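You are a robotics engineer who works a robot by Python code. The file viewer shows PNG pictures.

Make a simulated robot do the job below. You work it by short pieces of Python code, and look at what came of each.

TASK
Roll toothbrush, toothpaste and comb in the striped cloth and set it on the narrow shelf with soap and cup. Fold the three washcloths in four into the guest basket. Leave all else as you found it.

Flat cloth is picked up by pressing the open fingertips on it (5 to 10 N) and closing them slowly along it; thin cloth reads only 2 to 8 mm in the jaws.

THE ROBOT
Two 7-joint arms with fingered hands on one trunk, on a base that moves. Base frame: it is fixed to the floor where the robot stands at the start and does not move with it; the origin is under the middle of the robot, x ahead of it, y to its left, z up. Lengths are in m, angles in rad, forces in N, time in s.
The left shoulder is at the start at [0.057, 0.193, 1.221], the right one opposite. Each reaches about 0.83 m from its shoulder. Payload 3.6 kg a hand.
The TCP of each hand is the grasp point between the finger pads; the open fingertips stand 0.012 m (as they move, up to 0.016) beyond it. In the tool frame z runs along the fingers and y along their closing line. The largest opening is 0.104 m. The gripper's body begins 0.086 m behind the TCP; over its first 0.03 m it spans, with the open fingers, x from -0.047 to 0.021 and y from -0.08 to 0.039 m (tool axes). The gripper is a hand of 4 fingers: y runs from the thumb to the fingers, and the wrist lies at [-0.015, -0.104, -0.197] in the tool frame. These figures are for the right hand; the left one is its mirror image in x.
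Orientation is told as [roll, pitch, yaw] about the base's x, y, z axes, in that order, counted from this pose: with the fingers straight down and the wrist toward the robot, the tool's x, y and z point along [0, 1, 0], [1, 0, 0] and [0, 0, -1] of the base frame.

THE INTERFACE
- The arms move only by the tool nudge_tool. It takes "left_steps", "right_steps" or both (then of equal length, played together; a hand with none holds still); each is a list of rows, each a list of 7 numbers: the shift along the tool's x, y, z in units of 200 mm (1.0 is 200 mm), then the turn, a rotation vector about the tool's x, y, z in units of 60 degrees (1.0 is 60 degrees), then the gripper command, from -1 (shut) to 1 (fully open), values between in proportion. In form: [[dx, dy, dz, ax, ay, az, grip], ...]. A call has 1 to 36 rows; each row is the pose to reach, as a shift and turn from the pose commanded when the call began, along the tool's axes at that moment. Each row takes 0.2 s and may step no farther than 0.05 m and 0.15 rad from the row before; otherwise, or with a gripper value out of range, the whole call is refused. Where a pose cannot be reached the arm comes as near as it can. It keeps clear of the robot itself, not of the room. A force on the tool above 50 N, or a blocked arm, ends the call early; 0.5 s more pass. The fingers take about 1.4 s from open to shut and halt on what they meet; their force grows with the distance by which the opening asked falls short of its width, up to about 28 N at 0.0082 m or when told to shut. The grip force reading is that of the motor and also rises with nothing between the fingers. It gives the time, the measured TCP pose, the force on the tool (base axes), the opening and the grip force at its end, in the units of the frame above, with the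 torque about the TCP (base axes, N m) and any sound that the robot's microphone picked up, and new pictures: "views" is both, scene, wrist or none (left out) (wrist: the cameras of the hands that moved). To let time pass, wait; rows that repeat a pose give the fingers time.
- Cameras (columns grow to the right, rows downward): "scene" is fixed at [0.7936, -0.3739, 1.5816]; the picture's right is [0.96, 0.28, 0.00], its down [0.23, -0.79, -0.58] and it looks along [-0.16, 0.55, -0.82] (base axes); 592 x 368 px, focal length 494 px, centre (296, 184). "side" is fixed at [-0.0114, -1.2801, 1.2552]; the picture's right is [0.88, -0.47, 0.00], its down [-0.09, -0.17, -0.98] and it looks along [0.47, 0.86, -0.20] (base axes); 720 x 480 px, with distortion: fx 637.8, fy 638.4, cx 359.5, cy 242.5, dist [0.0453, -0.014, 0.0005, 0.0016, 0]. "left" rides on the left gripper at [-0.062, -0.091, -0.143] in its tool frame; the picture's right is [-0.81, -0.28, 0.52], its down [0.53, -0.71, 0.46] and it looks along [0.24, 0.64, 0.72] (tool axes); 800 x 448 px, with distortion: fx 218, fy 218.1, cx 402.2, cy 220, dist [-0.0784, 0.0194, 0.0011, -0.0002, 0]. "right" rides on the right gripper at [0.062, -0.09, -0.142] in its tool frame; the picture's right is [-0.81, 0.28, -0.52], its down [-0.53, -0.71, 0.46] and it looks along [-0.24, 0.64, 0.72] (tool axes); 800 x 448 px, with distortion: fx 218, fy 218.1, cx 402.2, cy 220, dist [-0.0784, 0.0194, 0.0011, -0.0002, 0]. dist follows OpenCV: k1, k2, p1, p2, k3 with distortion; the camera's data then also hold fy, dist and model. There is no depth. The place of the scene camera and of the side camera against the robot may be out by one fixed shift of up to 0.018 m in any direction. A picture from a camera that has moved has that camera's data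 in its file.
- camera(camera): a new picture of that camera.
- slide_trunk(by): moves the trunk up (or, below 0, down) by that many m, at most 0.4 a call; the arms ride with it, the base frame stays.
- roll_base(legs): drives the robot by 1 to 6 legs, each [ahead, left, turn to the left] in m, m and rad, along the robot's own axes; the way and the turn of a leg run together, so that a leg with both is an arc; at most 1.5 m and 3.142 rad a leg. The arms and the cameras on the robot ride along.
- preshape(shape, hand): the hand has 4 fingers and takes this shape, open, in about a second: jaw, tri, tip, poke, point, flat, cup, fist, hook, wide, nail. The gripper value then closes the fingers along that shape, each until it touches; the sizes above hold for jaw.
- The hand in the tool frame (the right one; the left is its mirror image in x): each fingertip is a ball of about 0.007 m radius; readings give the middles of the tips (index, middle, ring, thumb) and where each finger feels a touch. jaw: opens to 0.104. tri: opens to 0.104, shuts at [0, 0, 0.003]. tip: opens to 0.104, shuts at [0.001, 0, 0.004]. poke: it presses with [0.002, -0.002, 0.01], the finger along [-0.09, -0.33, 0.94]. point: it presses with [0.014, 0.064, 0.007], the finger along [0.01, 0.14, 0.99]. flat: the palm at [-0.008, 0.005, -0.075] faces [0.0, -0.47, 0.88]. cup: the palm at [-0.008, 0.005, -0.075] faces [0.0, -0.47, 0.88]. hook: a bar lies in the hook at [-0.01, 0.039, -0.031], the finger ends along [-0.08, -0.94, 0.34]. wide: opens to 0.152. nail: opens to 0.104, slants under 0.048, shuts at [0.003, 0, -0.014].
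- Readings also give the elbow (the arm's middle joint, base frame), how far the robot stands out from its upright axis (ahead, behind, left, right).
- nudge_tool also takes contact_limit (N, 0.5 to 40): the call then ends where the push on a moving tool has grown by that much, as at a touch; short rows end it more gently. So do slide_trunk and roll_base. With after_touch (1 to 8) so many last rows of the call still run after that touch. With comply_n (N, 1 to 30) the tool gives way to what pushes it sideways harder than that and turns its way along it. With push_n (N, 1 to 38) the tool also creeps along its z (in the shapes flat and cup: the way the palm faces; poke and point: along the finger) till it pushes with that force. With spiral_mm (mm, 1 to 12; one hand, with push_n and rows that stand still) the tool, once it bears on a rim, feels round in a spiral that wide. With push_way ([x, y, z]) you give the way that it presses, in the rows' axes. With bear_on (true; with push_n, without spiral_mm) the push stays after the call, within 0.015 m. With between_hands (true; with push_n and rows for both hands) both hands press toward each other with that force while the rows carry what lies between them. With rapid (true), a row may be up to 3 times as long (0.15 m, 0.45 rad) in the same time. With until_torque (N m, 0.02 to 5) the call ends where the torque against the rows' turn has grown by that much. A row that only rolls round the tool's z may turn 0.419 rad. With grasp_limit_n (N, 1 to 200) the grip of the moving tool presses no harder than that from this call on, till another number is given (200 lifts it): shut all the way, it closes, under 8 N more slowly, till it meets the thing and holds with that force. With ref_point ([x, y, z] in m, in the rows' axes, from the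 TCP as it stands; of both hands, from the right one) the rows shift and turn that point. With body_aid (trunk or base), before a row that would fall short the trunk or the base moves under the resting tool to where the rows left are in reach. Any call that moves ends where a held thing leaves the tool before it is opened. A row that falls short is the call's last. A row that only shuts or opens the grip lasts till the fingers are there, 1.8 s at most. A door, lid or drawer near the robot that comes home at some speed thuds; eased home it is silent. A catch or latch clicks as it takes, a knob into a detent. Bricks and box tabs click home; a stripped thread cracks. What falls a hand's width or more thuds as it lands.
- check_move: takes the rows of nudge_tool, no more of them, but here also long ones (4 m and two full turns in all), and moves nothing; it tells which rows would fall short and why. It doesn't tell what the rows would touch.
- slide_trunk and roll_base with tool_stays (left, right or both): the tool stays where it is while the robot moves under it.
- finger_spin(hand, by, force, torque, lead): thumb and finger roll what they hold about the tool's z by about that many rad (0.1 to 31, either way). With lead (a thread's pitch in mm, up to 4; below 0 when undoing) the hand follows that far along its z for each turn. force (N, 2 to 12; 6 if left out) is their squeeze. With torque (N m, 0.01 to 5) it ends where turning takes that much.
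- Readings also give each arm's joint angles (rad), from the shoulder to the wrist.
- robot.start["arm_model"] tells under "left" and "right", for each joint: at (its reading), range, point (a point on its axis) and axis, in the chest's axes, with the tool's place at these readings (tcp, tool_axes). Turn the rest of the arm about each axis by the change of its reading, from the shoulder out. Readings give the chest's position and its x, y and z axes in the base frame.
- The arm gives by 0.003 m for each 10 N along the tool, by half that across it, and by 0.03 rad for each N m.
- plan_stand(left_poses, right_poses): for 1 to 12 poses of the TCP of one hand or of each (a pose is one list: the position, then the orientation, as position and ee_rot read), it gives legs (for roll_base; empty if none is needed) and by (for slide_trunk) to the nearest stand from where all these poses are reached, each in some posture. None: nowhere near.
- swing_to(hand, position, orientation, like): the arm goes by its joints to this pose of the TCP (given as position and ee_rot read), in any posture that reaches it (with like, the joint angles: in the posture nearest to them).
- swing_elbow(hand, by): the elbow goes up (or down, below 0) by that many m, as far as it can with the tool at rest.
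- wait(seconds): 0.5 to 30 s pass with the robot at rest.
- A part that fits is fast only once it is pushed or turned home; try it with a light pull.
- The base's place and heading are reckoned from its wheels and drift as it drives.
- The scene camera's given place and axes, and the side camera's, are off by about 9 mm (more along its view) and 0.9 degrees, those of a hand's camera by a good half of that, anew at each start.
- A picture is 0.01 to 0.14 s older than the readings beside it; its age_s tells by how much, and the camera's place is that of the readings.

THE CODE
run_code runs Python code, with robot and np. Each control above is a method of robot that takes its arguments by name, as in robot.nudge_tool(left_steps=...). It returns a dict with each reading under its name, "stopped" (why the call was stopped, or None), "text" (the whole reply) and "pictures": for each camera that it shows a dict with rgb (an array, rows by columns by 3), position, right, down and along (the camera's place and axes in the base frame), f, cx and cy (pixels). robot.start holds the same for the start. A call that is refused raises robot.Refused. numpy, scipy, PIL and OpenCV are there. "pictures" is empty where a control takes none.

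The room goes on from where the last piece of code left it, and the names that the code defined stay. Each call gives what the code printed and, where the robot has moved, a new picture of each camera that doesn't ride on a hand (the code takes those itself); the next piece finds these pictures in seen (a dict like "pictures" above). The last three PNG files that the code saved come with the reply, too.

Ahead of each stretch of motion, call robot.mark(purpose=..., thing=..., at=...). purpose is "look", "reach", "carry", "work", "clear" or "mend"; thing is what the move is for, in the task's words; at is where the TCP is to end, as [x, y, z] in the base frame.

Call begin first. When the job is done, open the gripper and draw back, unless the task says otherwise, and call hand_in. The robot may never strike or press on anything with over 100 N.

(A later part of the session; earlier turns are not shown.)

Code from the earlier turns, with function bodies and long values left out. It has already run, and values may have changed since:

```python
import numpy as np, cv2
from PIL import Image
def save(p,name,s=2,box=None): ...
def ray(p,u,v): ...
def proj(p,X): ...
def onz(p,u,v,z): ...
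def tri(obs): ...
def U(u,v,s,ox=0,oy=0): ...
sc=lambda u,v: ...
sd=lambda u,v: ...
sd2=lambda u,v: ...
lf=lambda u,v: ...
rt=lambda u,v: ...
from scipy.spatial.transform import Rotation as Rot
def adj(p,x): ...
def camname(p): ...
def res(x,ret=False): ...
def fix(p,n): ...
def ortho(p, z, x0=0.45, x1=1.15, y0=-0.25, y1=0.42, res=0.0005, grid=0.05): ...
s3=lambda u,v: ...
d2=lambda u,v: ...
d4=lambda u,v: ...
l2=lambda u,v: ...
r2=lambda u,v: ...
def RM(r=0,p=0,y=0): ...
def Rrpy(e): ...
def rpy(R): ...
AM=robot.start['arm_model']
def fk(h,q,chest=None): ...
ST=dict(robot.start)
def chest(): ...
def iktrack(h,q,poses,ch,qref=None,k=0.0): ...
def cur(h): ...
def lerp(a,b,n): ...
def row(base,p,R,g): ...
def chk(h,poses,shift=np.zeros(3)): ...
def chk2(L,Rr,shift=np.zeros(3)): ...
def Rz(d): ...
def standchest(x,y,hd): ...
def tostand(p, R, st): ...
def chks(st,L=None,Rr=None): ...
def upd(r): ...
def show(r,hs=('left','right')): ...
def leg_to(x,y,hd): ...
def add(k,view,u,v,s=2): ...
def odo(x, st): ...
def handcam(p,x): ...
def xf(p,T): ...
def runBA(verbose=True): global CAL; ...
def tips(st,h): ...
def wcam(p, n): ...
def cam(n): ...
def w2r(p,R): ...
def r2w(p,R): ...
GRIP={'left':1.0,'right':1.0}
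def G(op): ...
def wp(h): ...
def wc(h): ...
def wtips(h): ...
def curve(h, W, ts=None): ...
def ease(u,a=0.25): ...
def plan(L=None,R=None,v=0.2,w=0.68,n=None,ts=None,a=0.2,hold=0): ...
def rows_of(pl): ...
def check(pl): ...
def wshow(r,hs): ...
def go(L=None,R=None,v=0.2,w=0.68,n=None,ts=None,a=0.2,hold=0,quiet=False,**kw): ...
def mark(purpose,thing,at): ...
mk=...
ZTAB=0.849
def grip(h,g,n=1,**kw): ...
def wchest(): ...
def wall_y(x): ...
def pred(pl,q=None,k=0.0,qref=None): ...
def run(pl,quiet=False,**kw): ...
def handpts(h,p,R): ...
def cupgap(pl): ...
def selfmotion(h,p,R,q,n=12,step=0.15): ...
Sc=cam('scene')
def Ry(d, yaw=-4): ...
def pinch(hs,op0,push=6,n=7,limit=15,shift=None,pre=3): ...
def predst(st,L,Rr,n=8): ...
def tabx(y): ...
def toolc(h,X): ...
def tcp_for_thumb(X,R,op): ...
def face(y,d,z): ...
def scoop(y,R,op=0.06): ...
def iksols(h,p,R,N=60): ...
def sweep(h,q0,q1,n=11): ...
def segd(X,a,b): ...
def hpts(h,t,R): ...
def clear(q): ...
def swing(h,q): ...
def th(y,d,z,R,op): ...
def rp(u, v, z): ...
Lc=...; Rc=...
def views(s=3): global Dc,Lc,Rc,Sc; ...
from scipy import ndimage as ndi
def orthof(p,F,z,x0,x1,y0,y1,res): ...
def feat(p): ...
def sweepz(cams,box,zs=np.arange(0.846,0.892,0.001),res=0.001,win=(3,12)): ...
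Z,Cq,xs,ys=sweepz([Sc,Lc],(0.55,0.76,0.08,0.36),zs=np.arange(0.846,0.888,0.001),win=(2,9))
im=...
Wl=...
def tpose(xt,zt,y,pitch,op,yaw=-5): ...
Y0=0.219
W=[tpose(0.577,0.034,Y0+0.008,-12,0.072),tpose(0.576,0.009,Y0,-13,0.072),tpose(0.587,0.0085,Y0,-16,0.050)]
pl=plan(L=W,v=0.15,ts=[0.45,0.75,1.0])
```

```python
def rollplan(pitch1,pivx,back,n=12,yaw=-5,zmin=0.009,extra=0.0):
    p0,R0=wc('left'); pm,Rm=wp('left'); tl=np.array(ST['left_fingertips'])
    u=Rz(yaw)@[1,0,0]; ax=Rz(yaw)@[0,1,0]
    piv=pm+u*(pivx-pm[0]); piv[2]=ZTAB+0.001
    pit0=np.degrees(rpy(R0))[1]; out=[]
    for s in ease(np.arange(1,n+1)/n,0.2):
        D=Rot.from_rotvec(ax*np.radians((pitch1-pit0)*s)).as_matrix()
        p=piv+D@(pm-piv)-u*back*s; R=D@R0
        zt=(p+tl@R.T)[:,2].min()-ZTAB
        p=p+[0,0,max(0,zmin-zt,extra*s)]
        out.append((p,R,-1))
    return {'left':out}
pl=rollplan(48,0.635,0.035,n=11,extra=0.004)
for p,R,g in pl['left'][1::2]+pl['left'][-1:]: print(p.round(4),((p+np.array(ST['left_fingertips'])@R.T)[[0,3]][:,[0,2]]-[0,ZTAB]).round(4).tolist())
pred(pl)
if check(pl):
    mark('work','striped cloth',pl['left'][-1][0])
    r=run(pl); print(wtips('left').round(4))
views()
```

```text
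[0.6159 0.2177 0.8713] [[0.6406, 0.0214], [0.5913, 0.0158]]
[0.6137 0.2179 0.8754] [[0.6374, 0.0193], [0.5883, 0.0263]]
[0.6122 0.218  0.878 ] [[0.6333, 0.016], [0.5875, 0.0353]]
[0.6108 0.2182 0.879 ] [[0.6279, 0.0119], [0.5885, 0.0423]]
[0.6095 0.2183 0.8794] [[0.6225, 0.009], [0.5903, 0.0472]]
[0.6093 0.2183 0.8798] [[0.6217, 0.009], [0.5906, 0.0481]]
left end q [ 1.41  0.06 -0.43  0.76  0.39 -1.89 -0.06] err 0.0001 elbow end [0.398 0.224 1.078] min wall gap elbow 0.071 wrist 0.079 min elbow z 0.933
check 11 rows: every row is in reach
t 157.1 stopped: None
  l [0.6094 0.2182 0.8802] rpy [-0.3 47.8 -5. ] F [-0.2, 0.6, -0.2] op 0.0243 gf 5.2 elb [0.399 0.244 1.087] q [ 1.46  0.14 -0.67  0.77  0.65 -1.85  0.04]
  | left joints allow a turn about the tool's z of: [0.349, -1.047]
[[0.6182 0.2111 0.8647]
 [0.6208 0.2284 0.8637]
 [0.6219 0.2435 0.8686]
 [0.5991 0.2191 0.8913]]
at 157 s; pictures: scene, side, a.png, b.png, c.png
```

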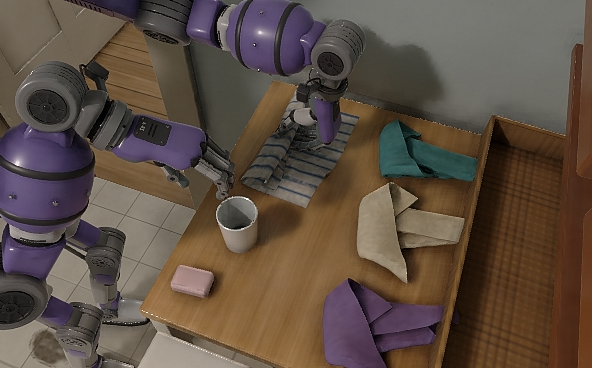

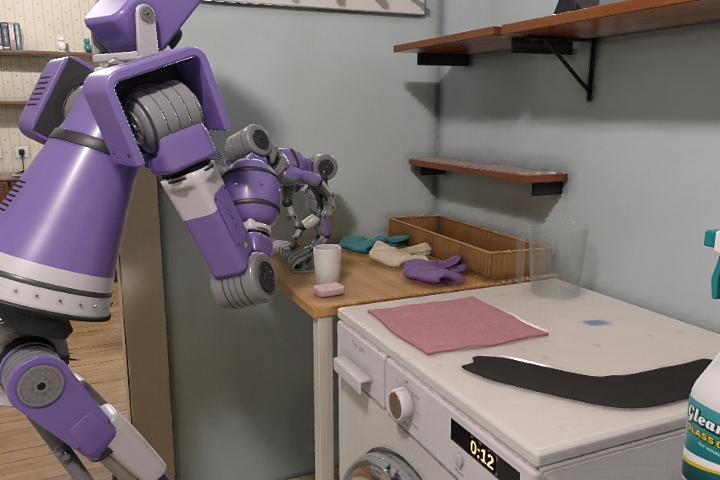

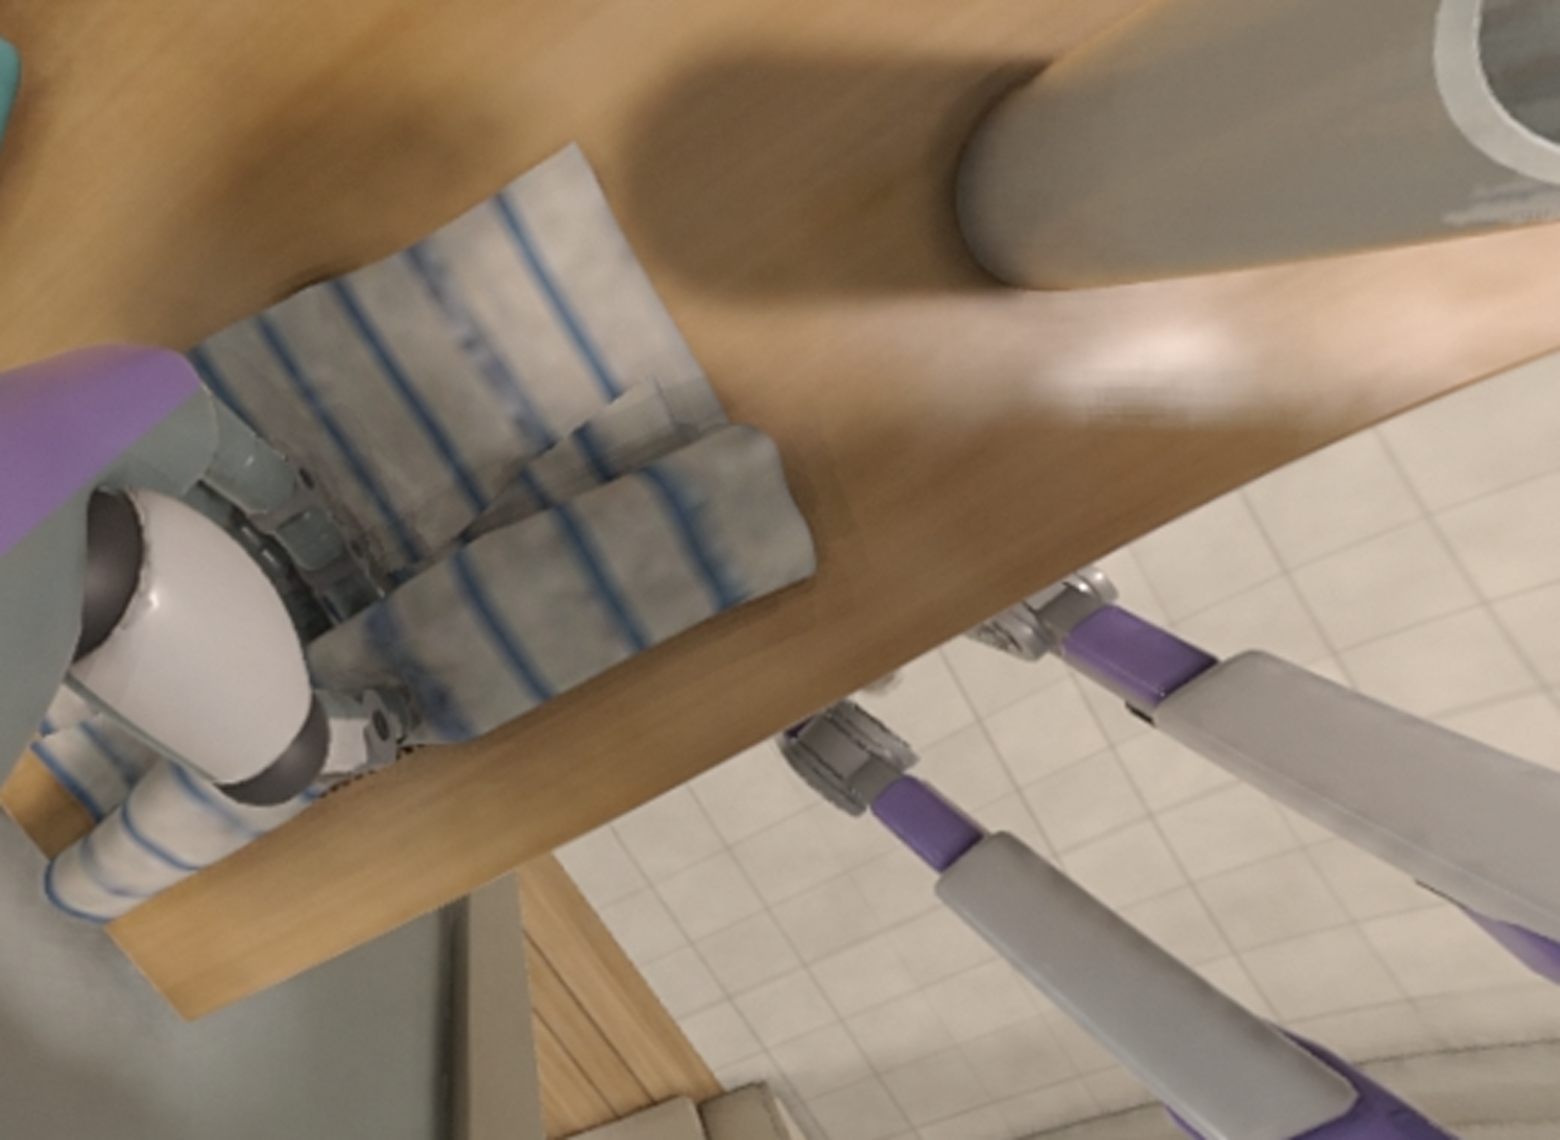

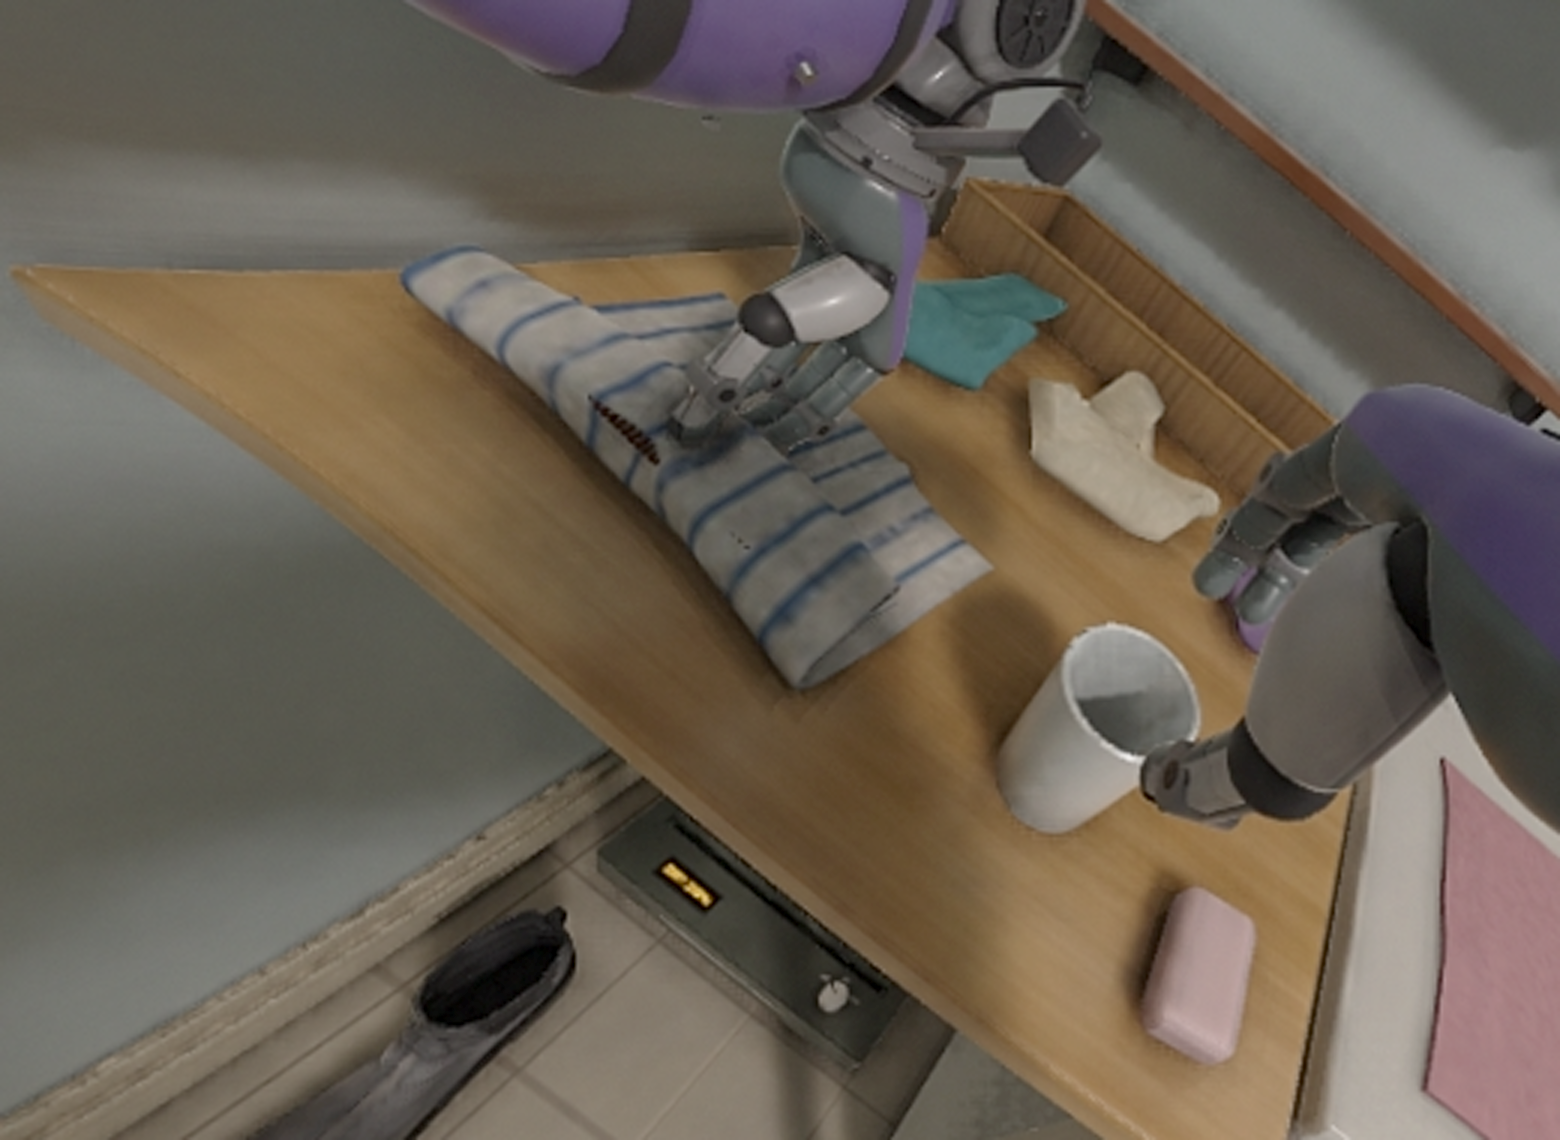

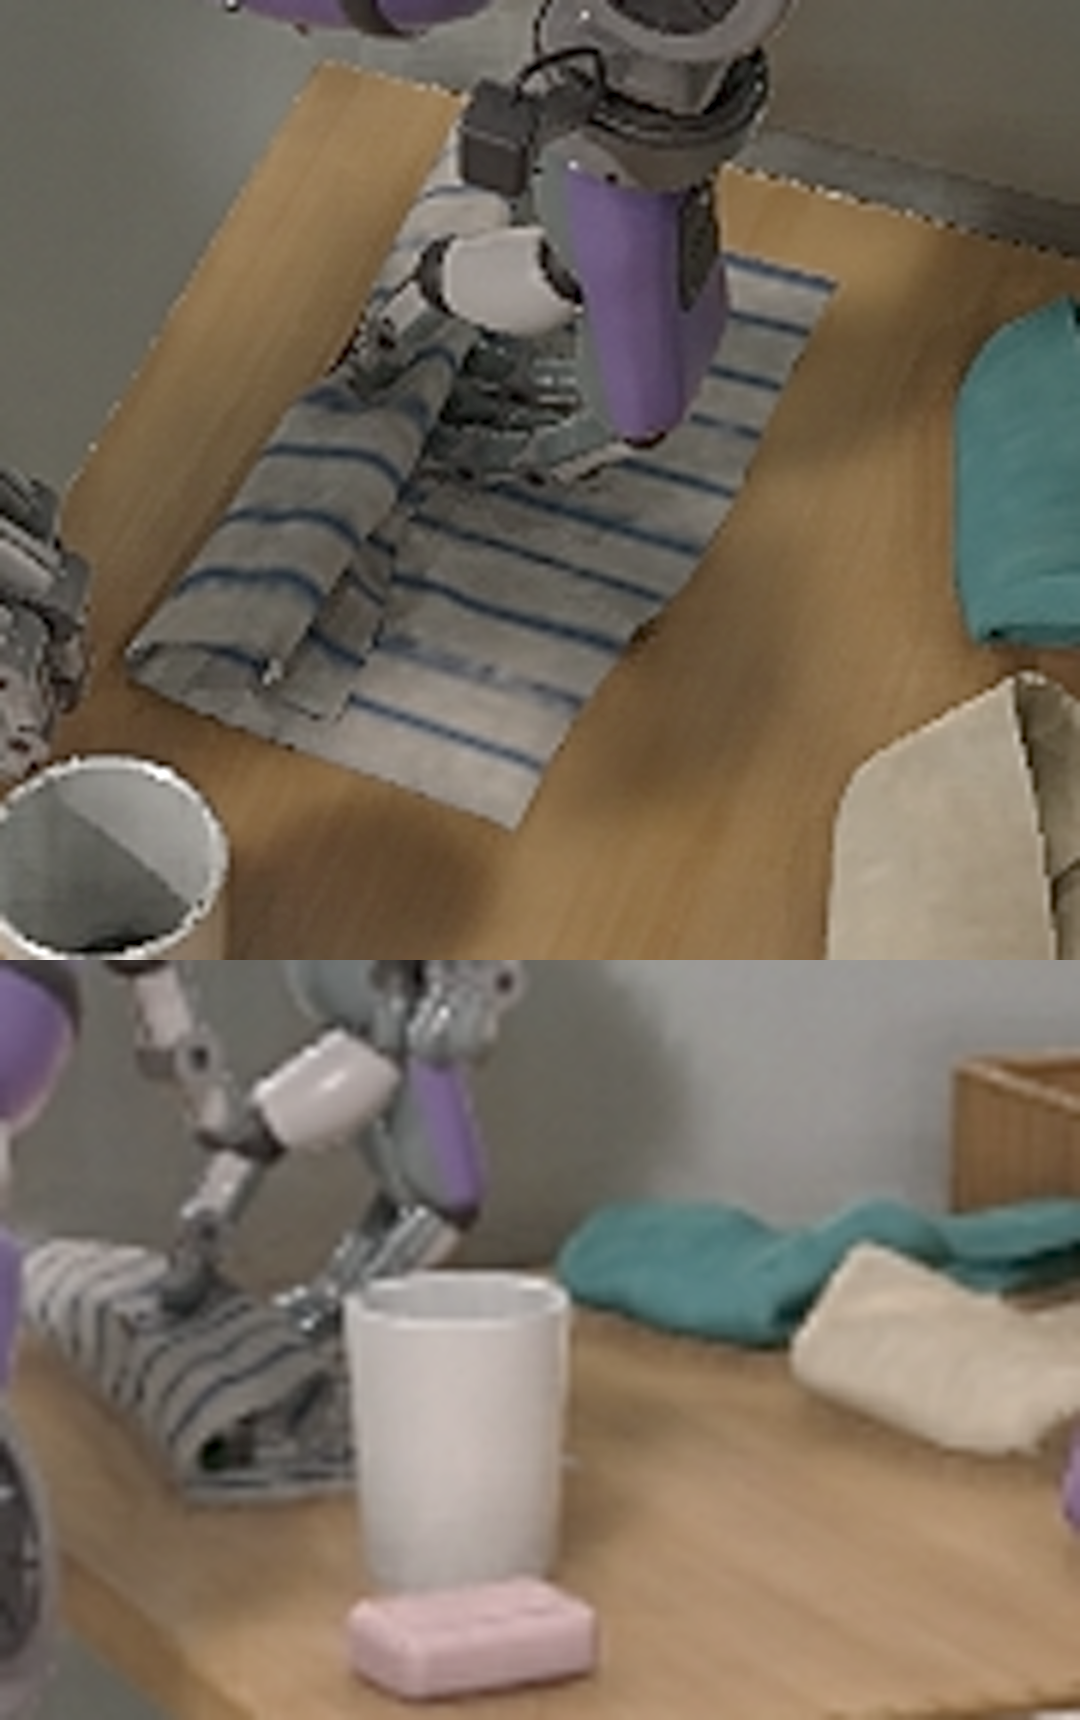

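```python
mk(Rc,None,'a.png',8,(120,110,340,280))
mk(Lc,None,'b.png',6,(285,160,565,360))
mk(Sc,None,'c.png',12,(232,95,332,200))
print(tri([(Rc,*U(657,460,3,0,40)),(Lc,*U(412,752,3,280,40))]))
print(tri([(Rc,*U(595,403,3,0,40)),(Lc,*U(325,795,3,280,40))]))
print('right end rear',tri([(Rc,*U(795,686,3,0,40)),(Sc,*U(128,658,6,220,70))]))
print('right end front',tri([(Rc,*U(897,588,3,0,40)),(Sc,*U(270,682,6,220,70))]))
print('far corners',onz(Sc,*U(515,828,6,220,70),ZTAB),onz(Sc,*U(836,285,6,220,70),ZTAB),'lip corner',onz(Sc,*U(340,720,6,220,70),ZTAB+0.002))
```

```text
(array([0.58357574, 0.22030073, 0.87792557]), [2.5, 2.5])
(array([0.58601128, 0.25229839, 0.87875493]), [1.0, 1.0])
right end rear (array([0.55304427, 0.11118991, 0.8578606 ]), [0.0, 0.0])
right end front (array([0.602941  , 0.10600104, 0.87876362]), [4.0, 4.0])
far corners [0.67927127 0.09222721 0.849     ] [0.72247629 0.32918973 0.849     ] lip corner [0.61912154 0.11253144 0.851     ]
at 157 s; pictures: a.png, b.png, c.png
```

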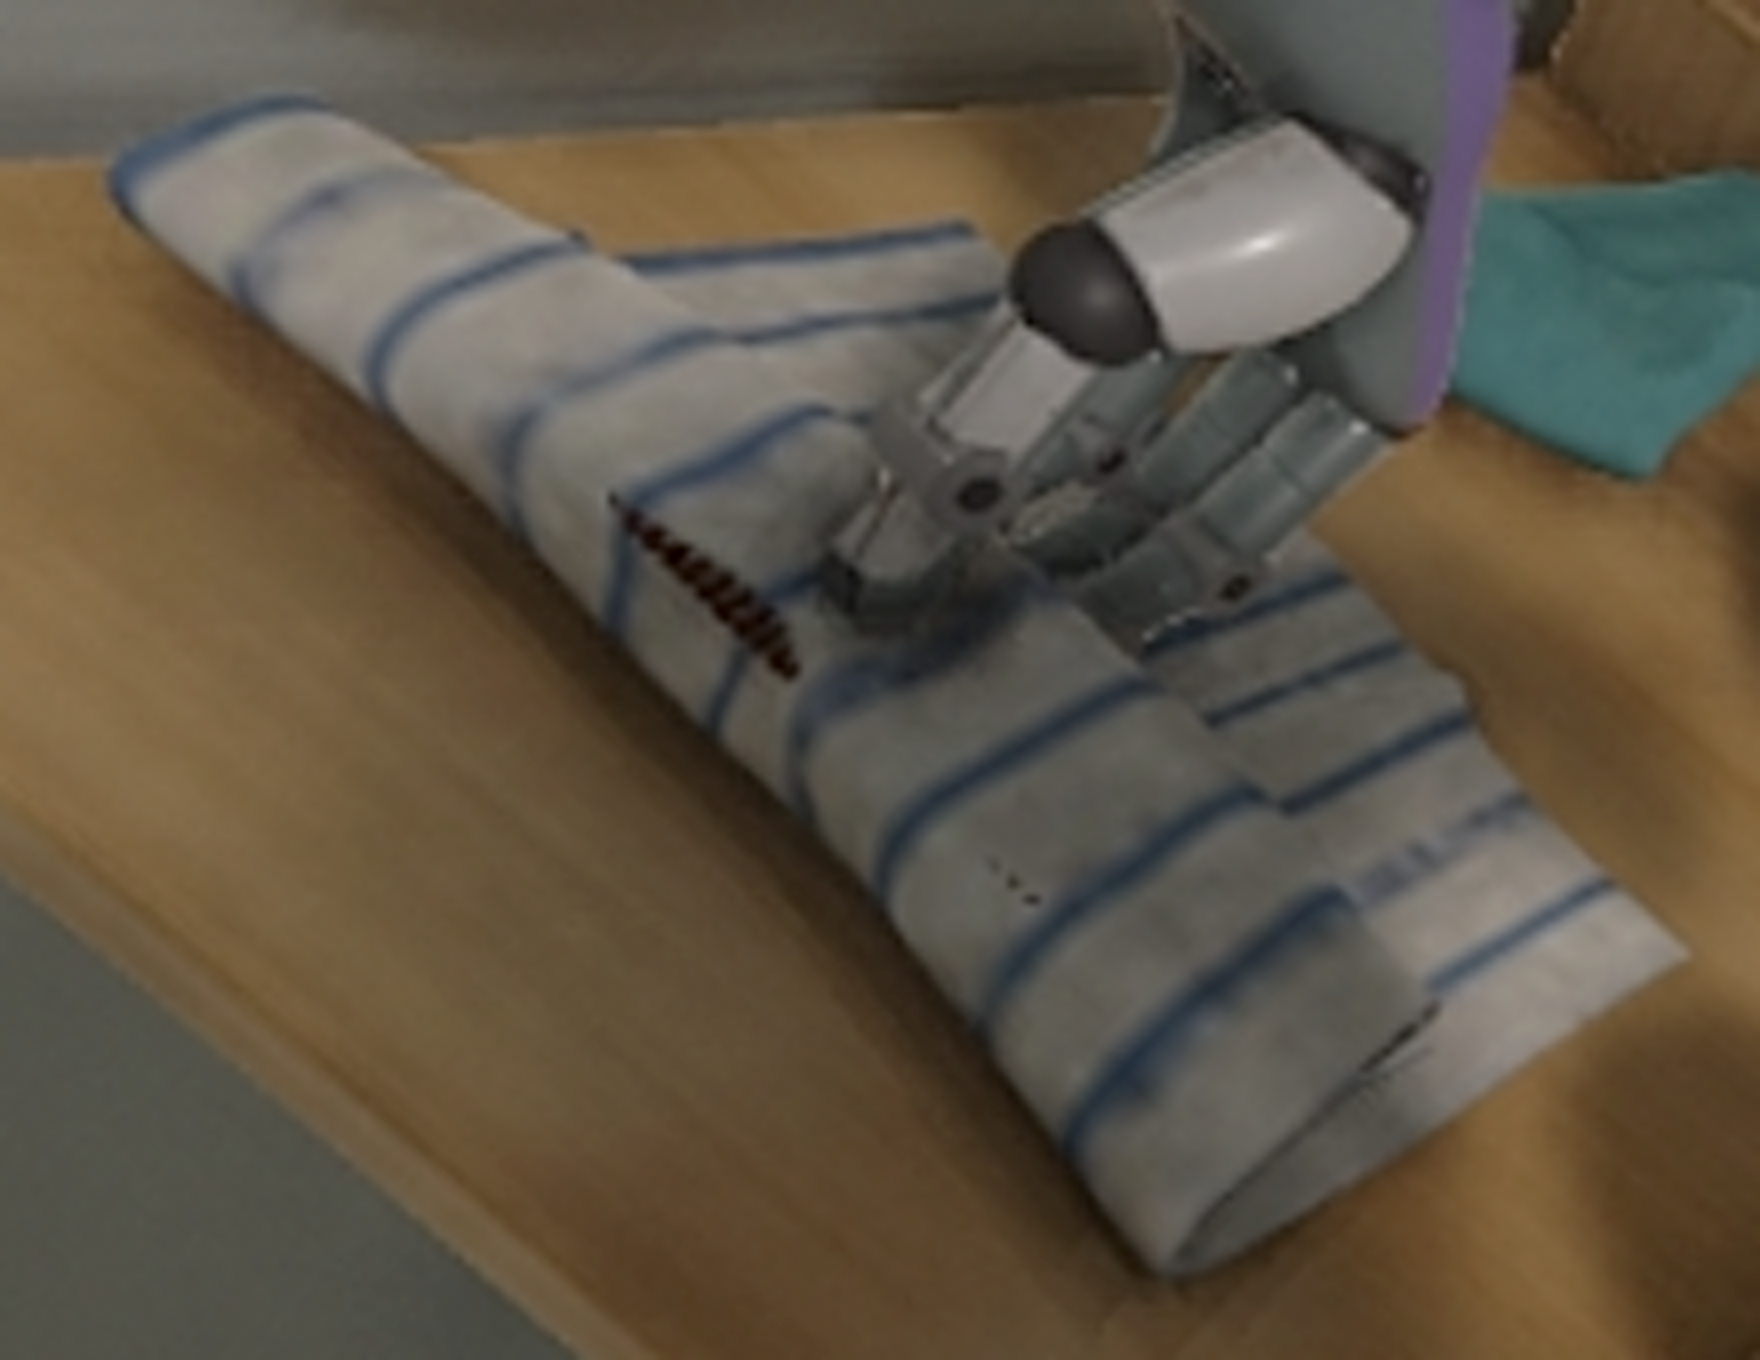

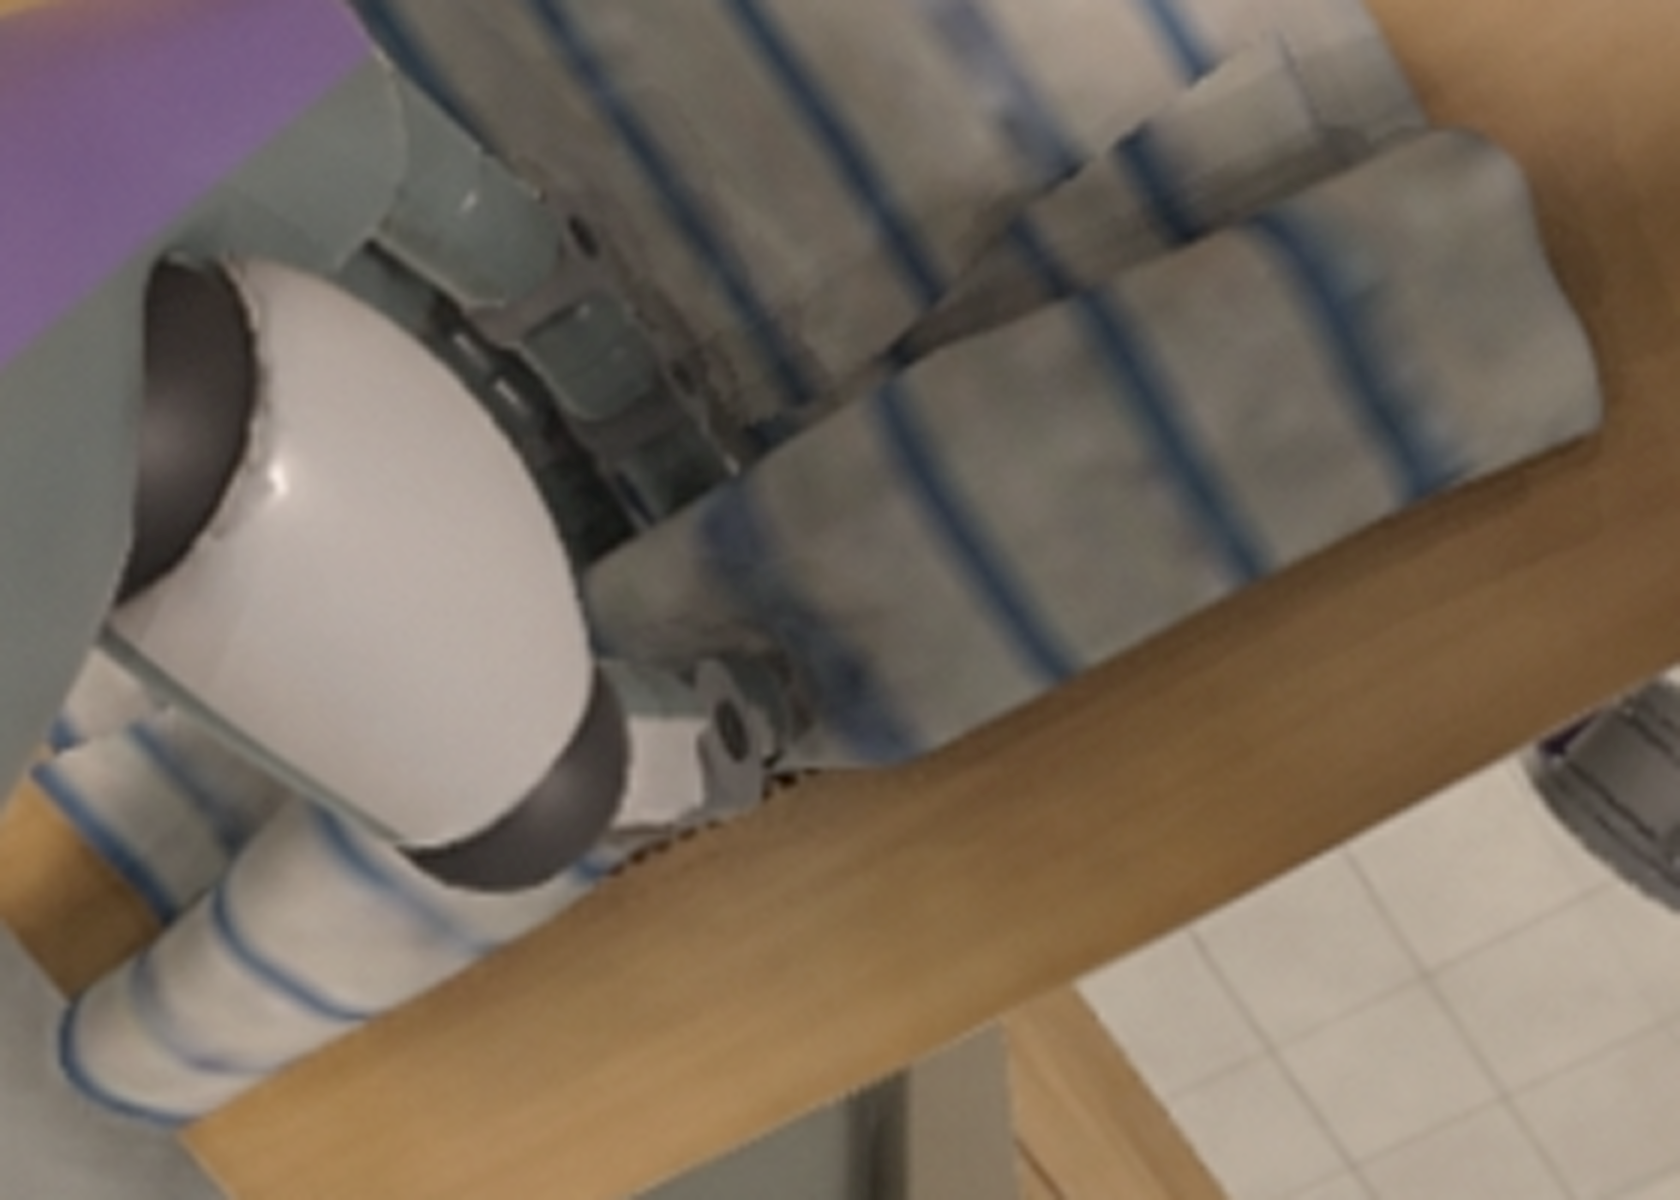

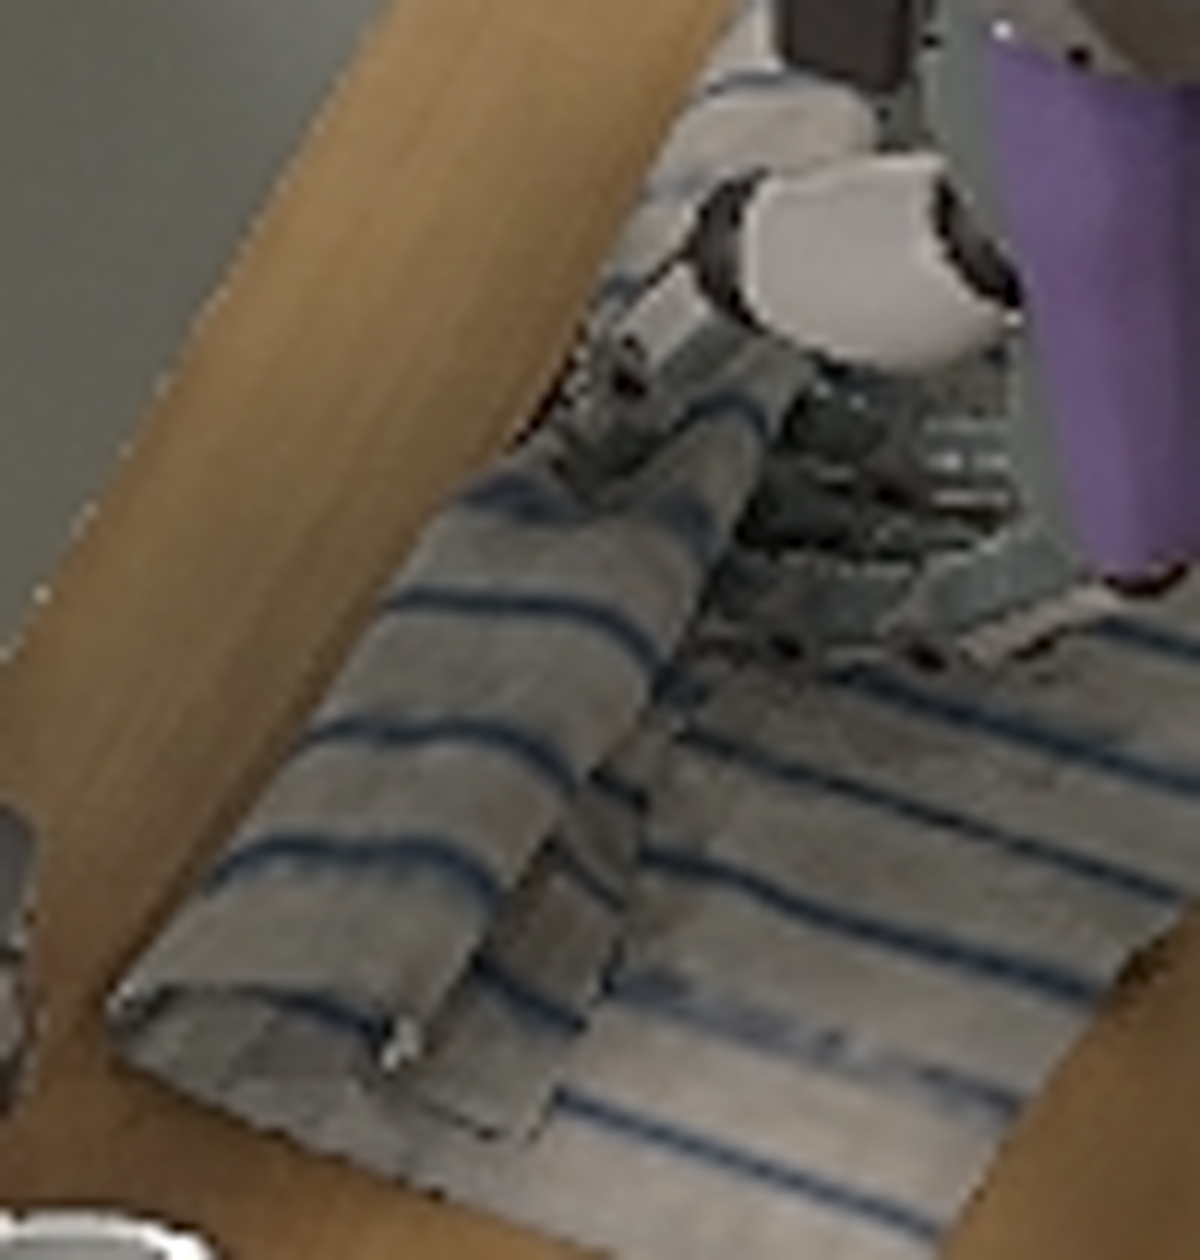

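```python
print(ST['left_fingertips'])
def tf(T,F,y,yaw=-5):
    d=np.array(F,float)-np.array(T,float); d[1]/=1000; L=np.hypot(*d); pitch=-np.degrees(np.arctan2(d[1],d[0]))
    return tpose(T[0],T[1]/1000,y,pitch,max(0,L-0.0156),yaw)
W=[tf((0.606,40),(0.640,11.5),0.2187),tf((0.614,37),(0.664,12),0.218),tf((0.617,48),(0.682,32),0.218),tf((0.592,60),(0.675,70),0.219)]
for w in W: print(w[0].round(4),np.degrees(rpy(w[1])).round(1),round(w[2],2))
GRIP['left']=G(0.021)
pl=plan(L=W,v=0.12,ts=[0.22,0.45,0.7,1.0]); pred(pl)
if check(pl):
    mark('work','striped cloth',W[-1][0]); r=run(pl)
views()
```

```text
[[-0.0062, 0.0178, 0.0035], [0.0112, 0.0192, 0.0033], [0.0263, 0.0154, 0.0001], [0.0, -0.0152, 0.0002]]
[0.6249 0.2171 0.877 ] [-0. 40. -5.] -0.45
[0.6402 0.2157 0.8762] [ 0.  26.6 -5. ] -0.22
[0.6501 0.2151 0.8919] [ 0.  13.8 -5. ] -0.01
[0.633  0.2154 0.917 ] [-0.  -6.9 -5. ] 0.31
left end q [ 0.91  0.49 -0.46  1.85  0.5  -1.31  0.28] err 0.0000 elbow end [0.254 0.326 0.989] min wall gap elbow 0.009 wrist 0.081 min elbow z 0.989
check 11 rows: every row is in reach
t 160.2 stopped: None
  l [0.6317 0.2165 0.9181] rpy [-0.3 -7.  -4.8] F [0.3, 0.4, -0.3] op 0.068 gf 0.1 elb [0.256 0.345 1.002] q [ 0.95  0.56 -0.55  1.86  0.54 -1.27  0.36]
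  | left joints allow a turn about the tool's z of: [3.142, -2.094]
at 160 s; pictures: scene, side, a.png, b.png, c.png
```

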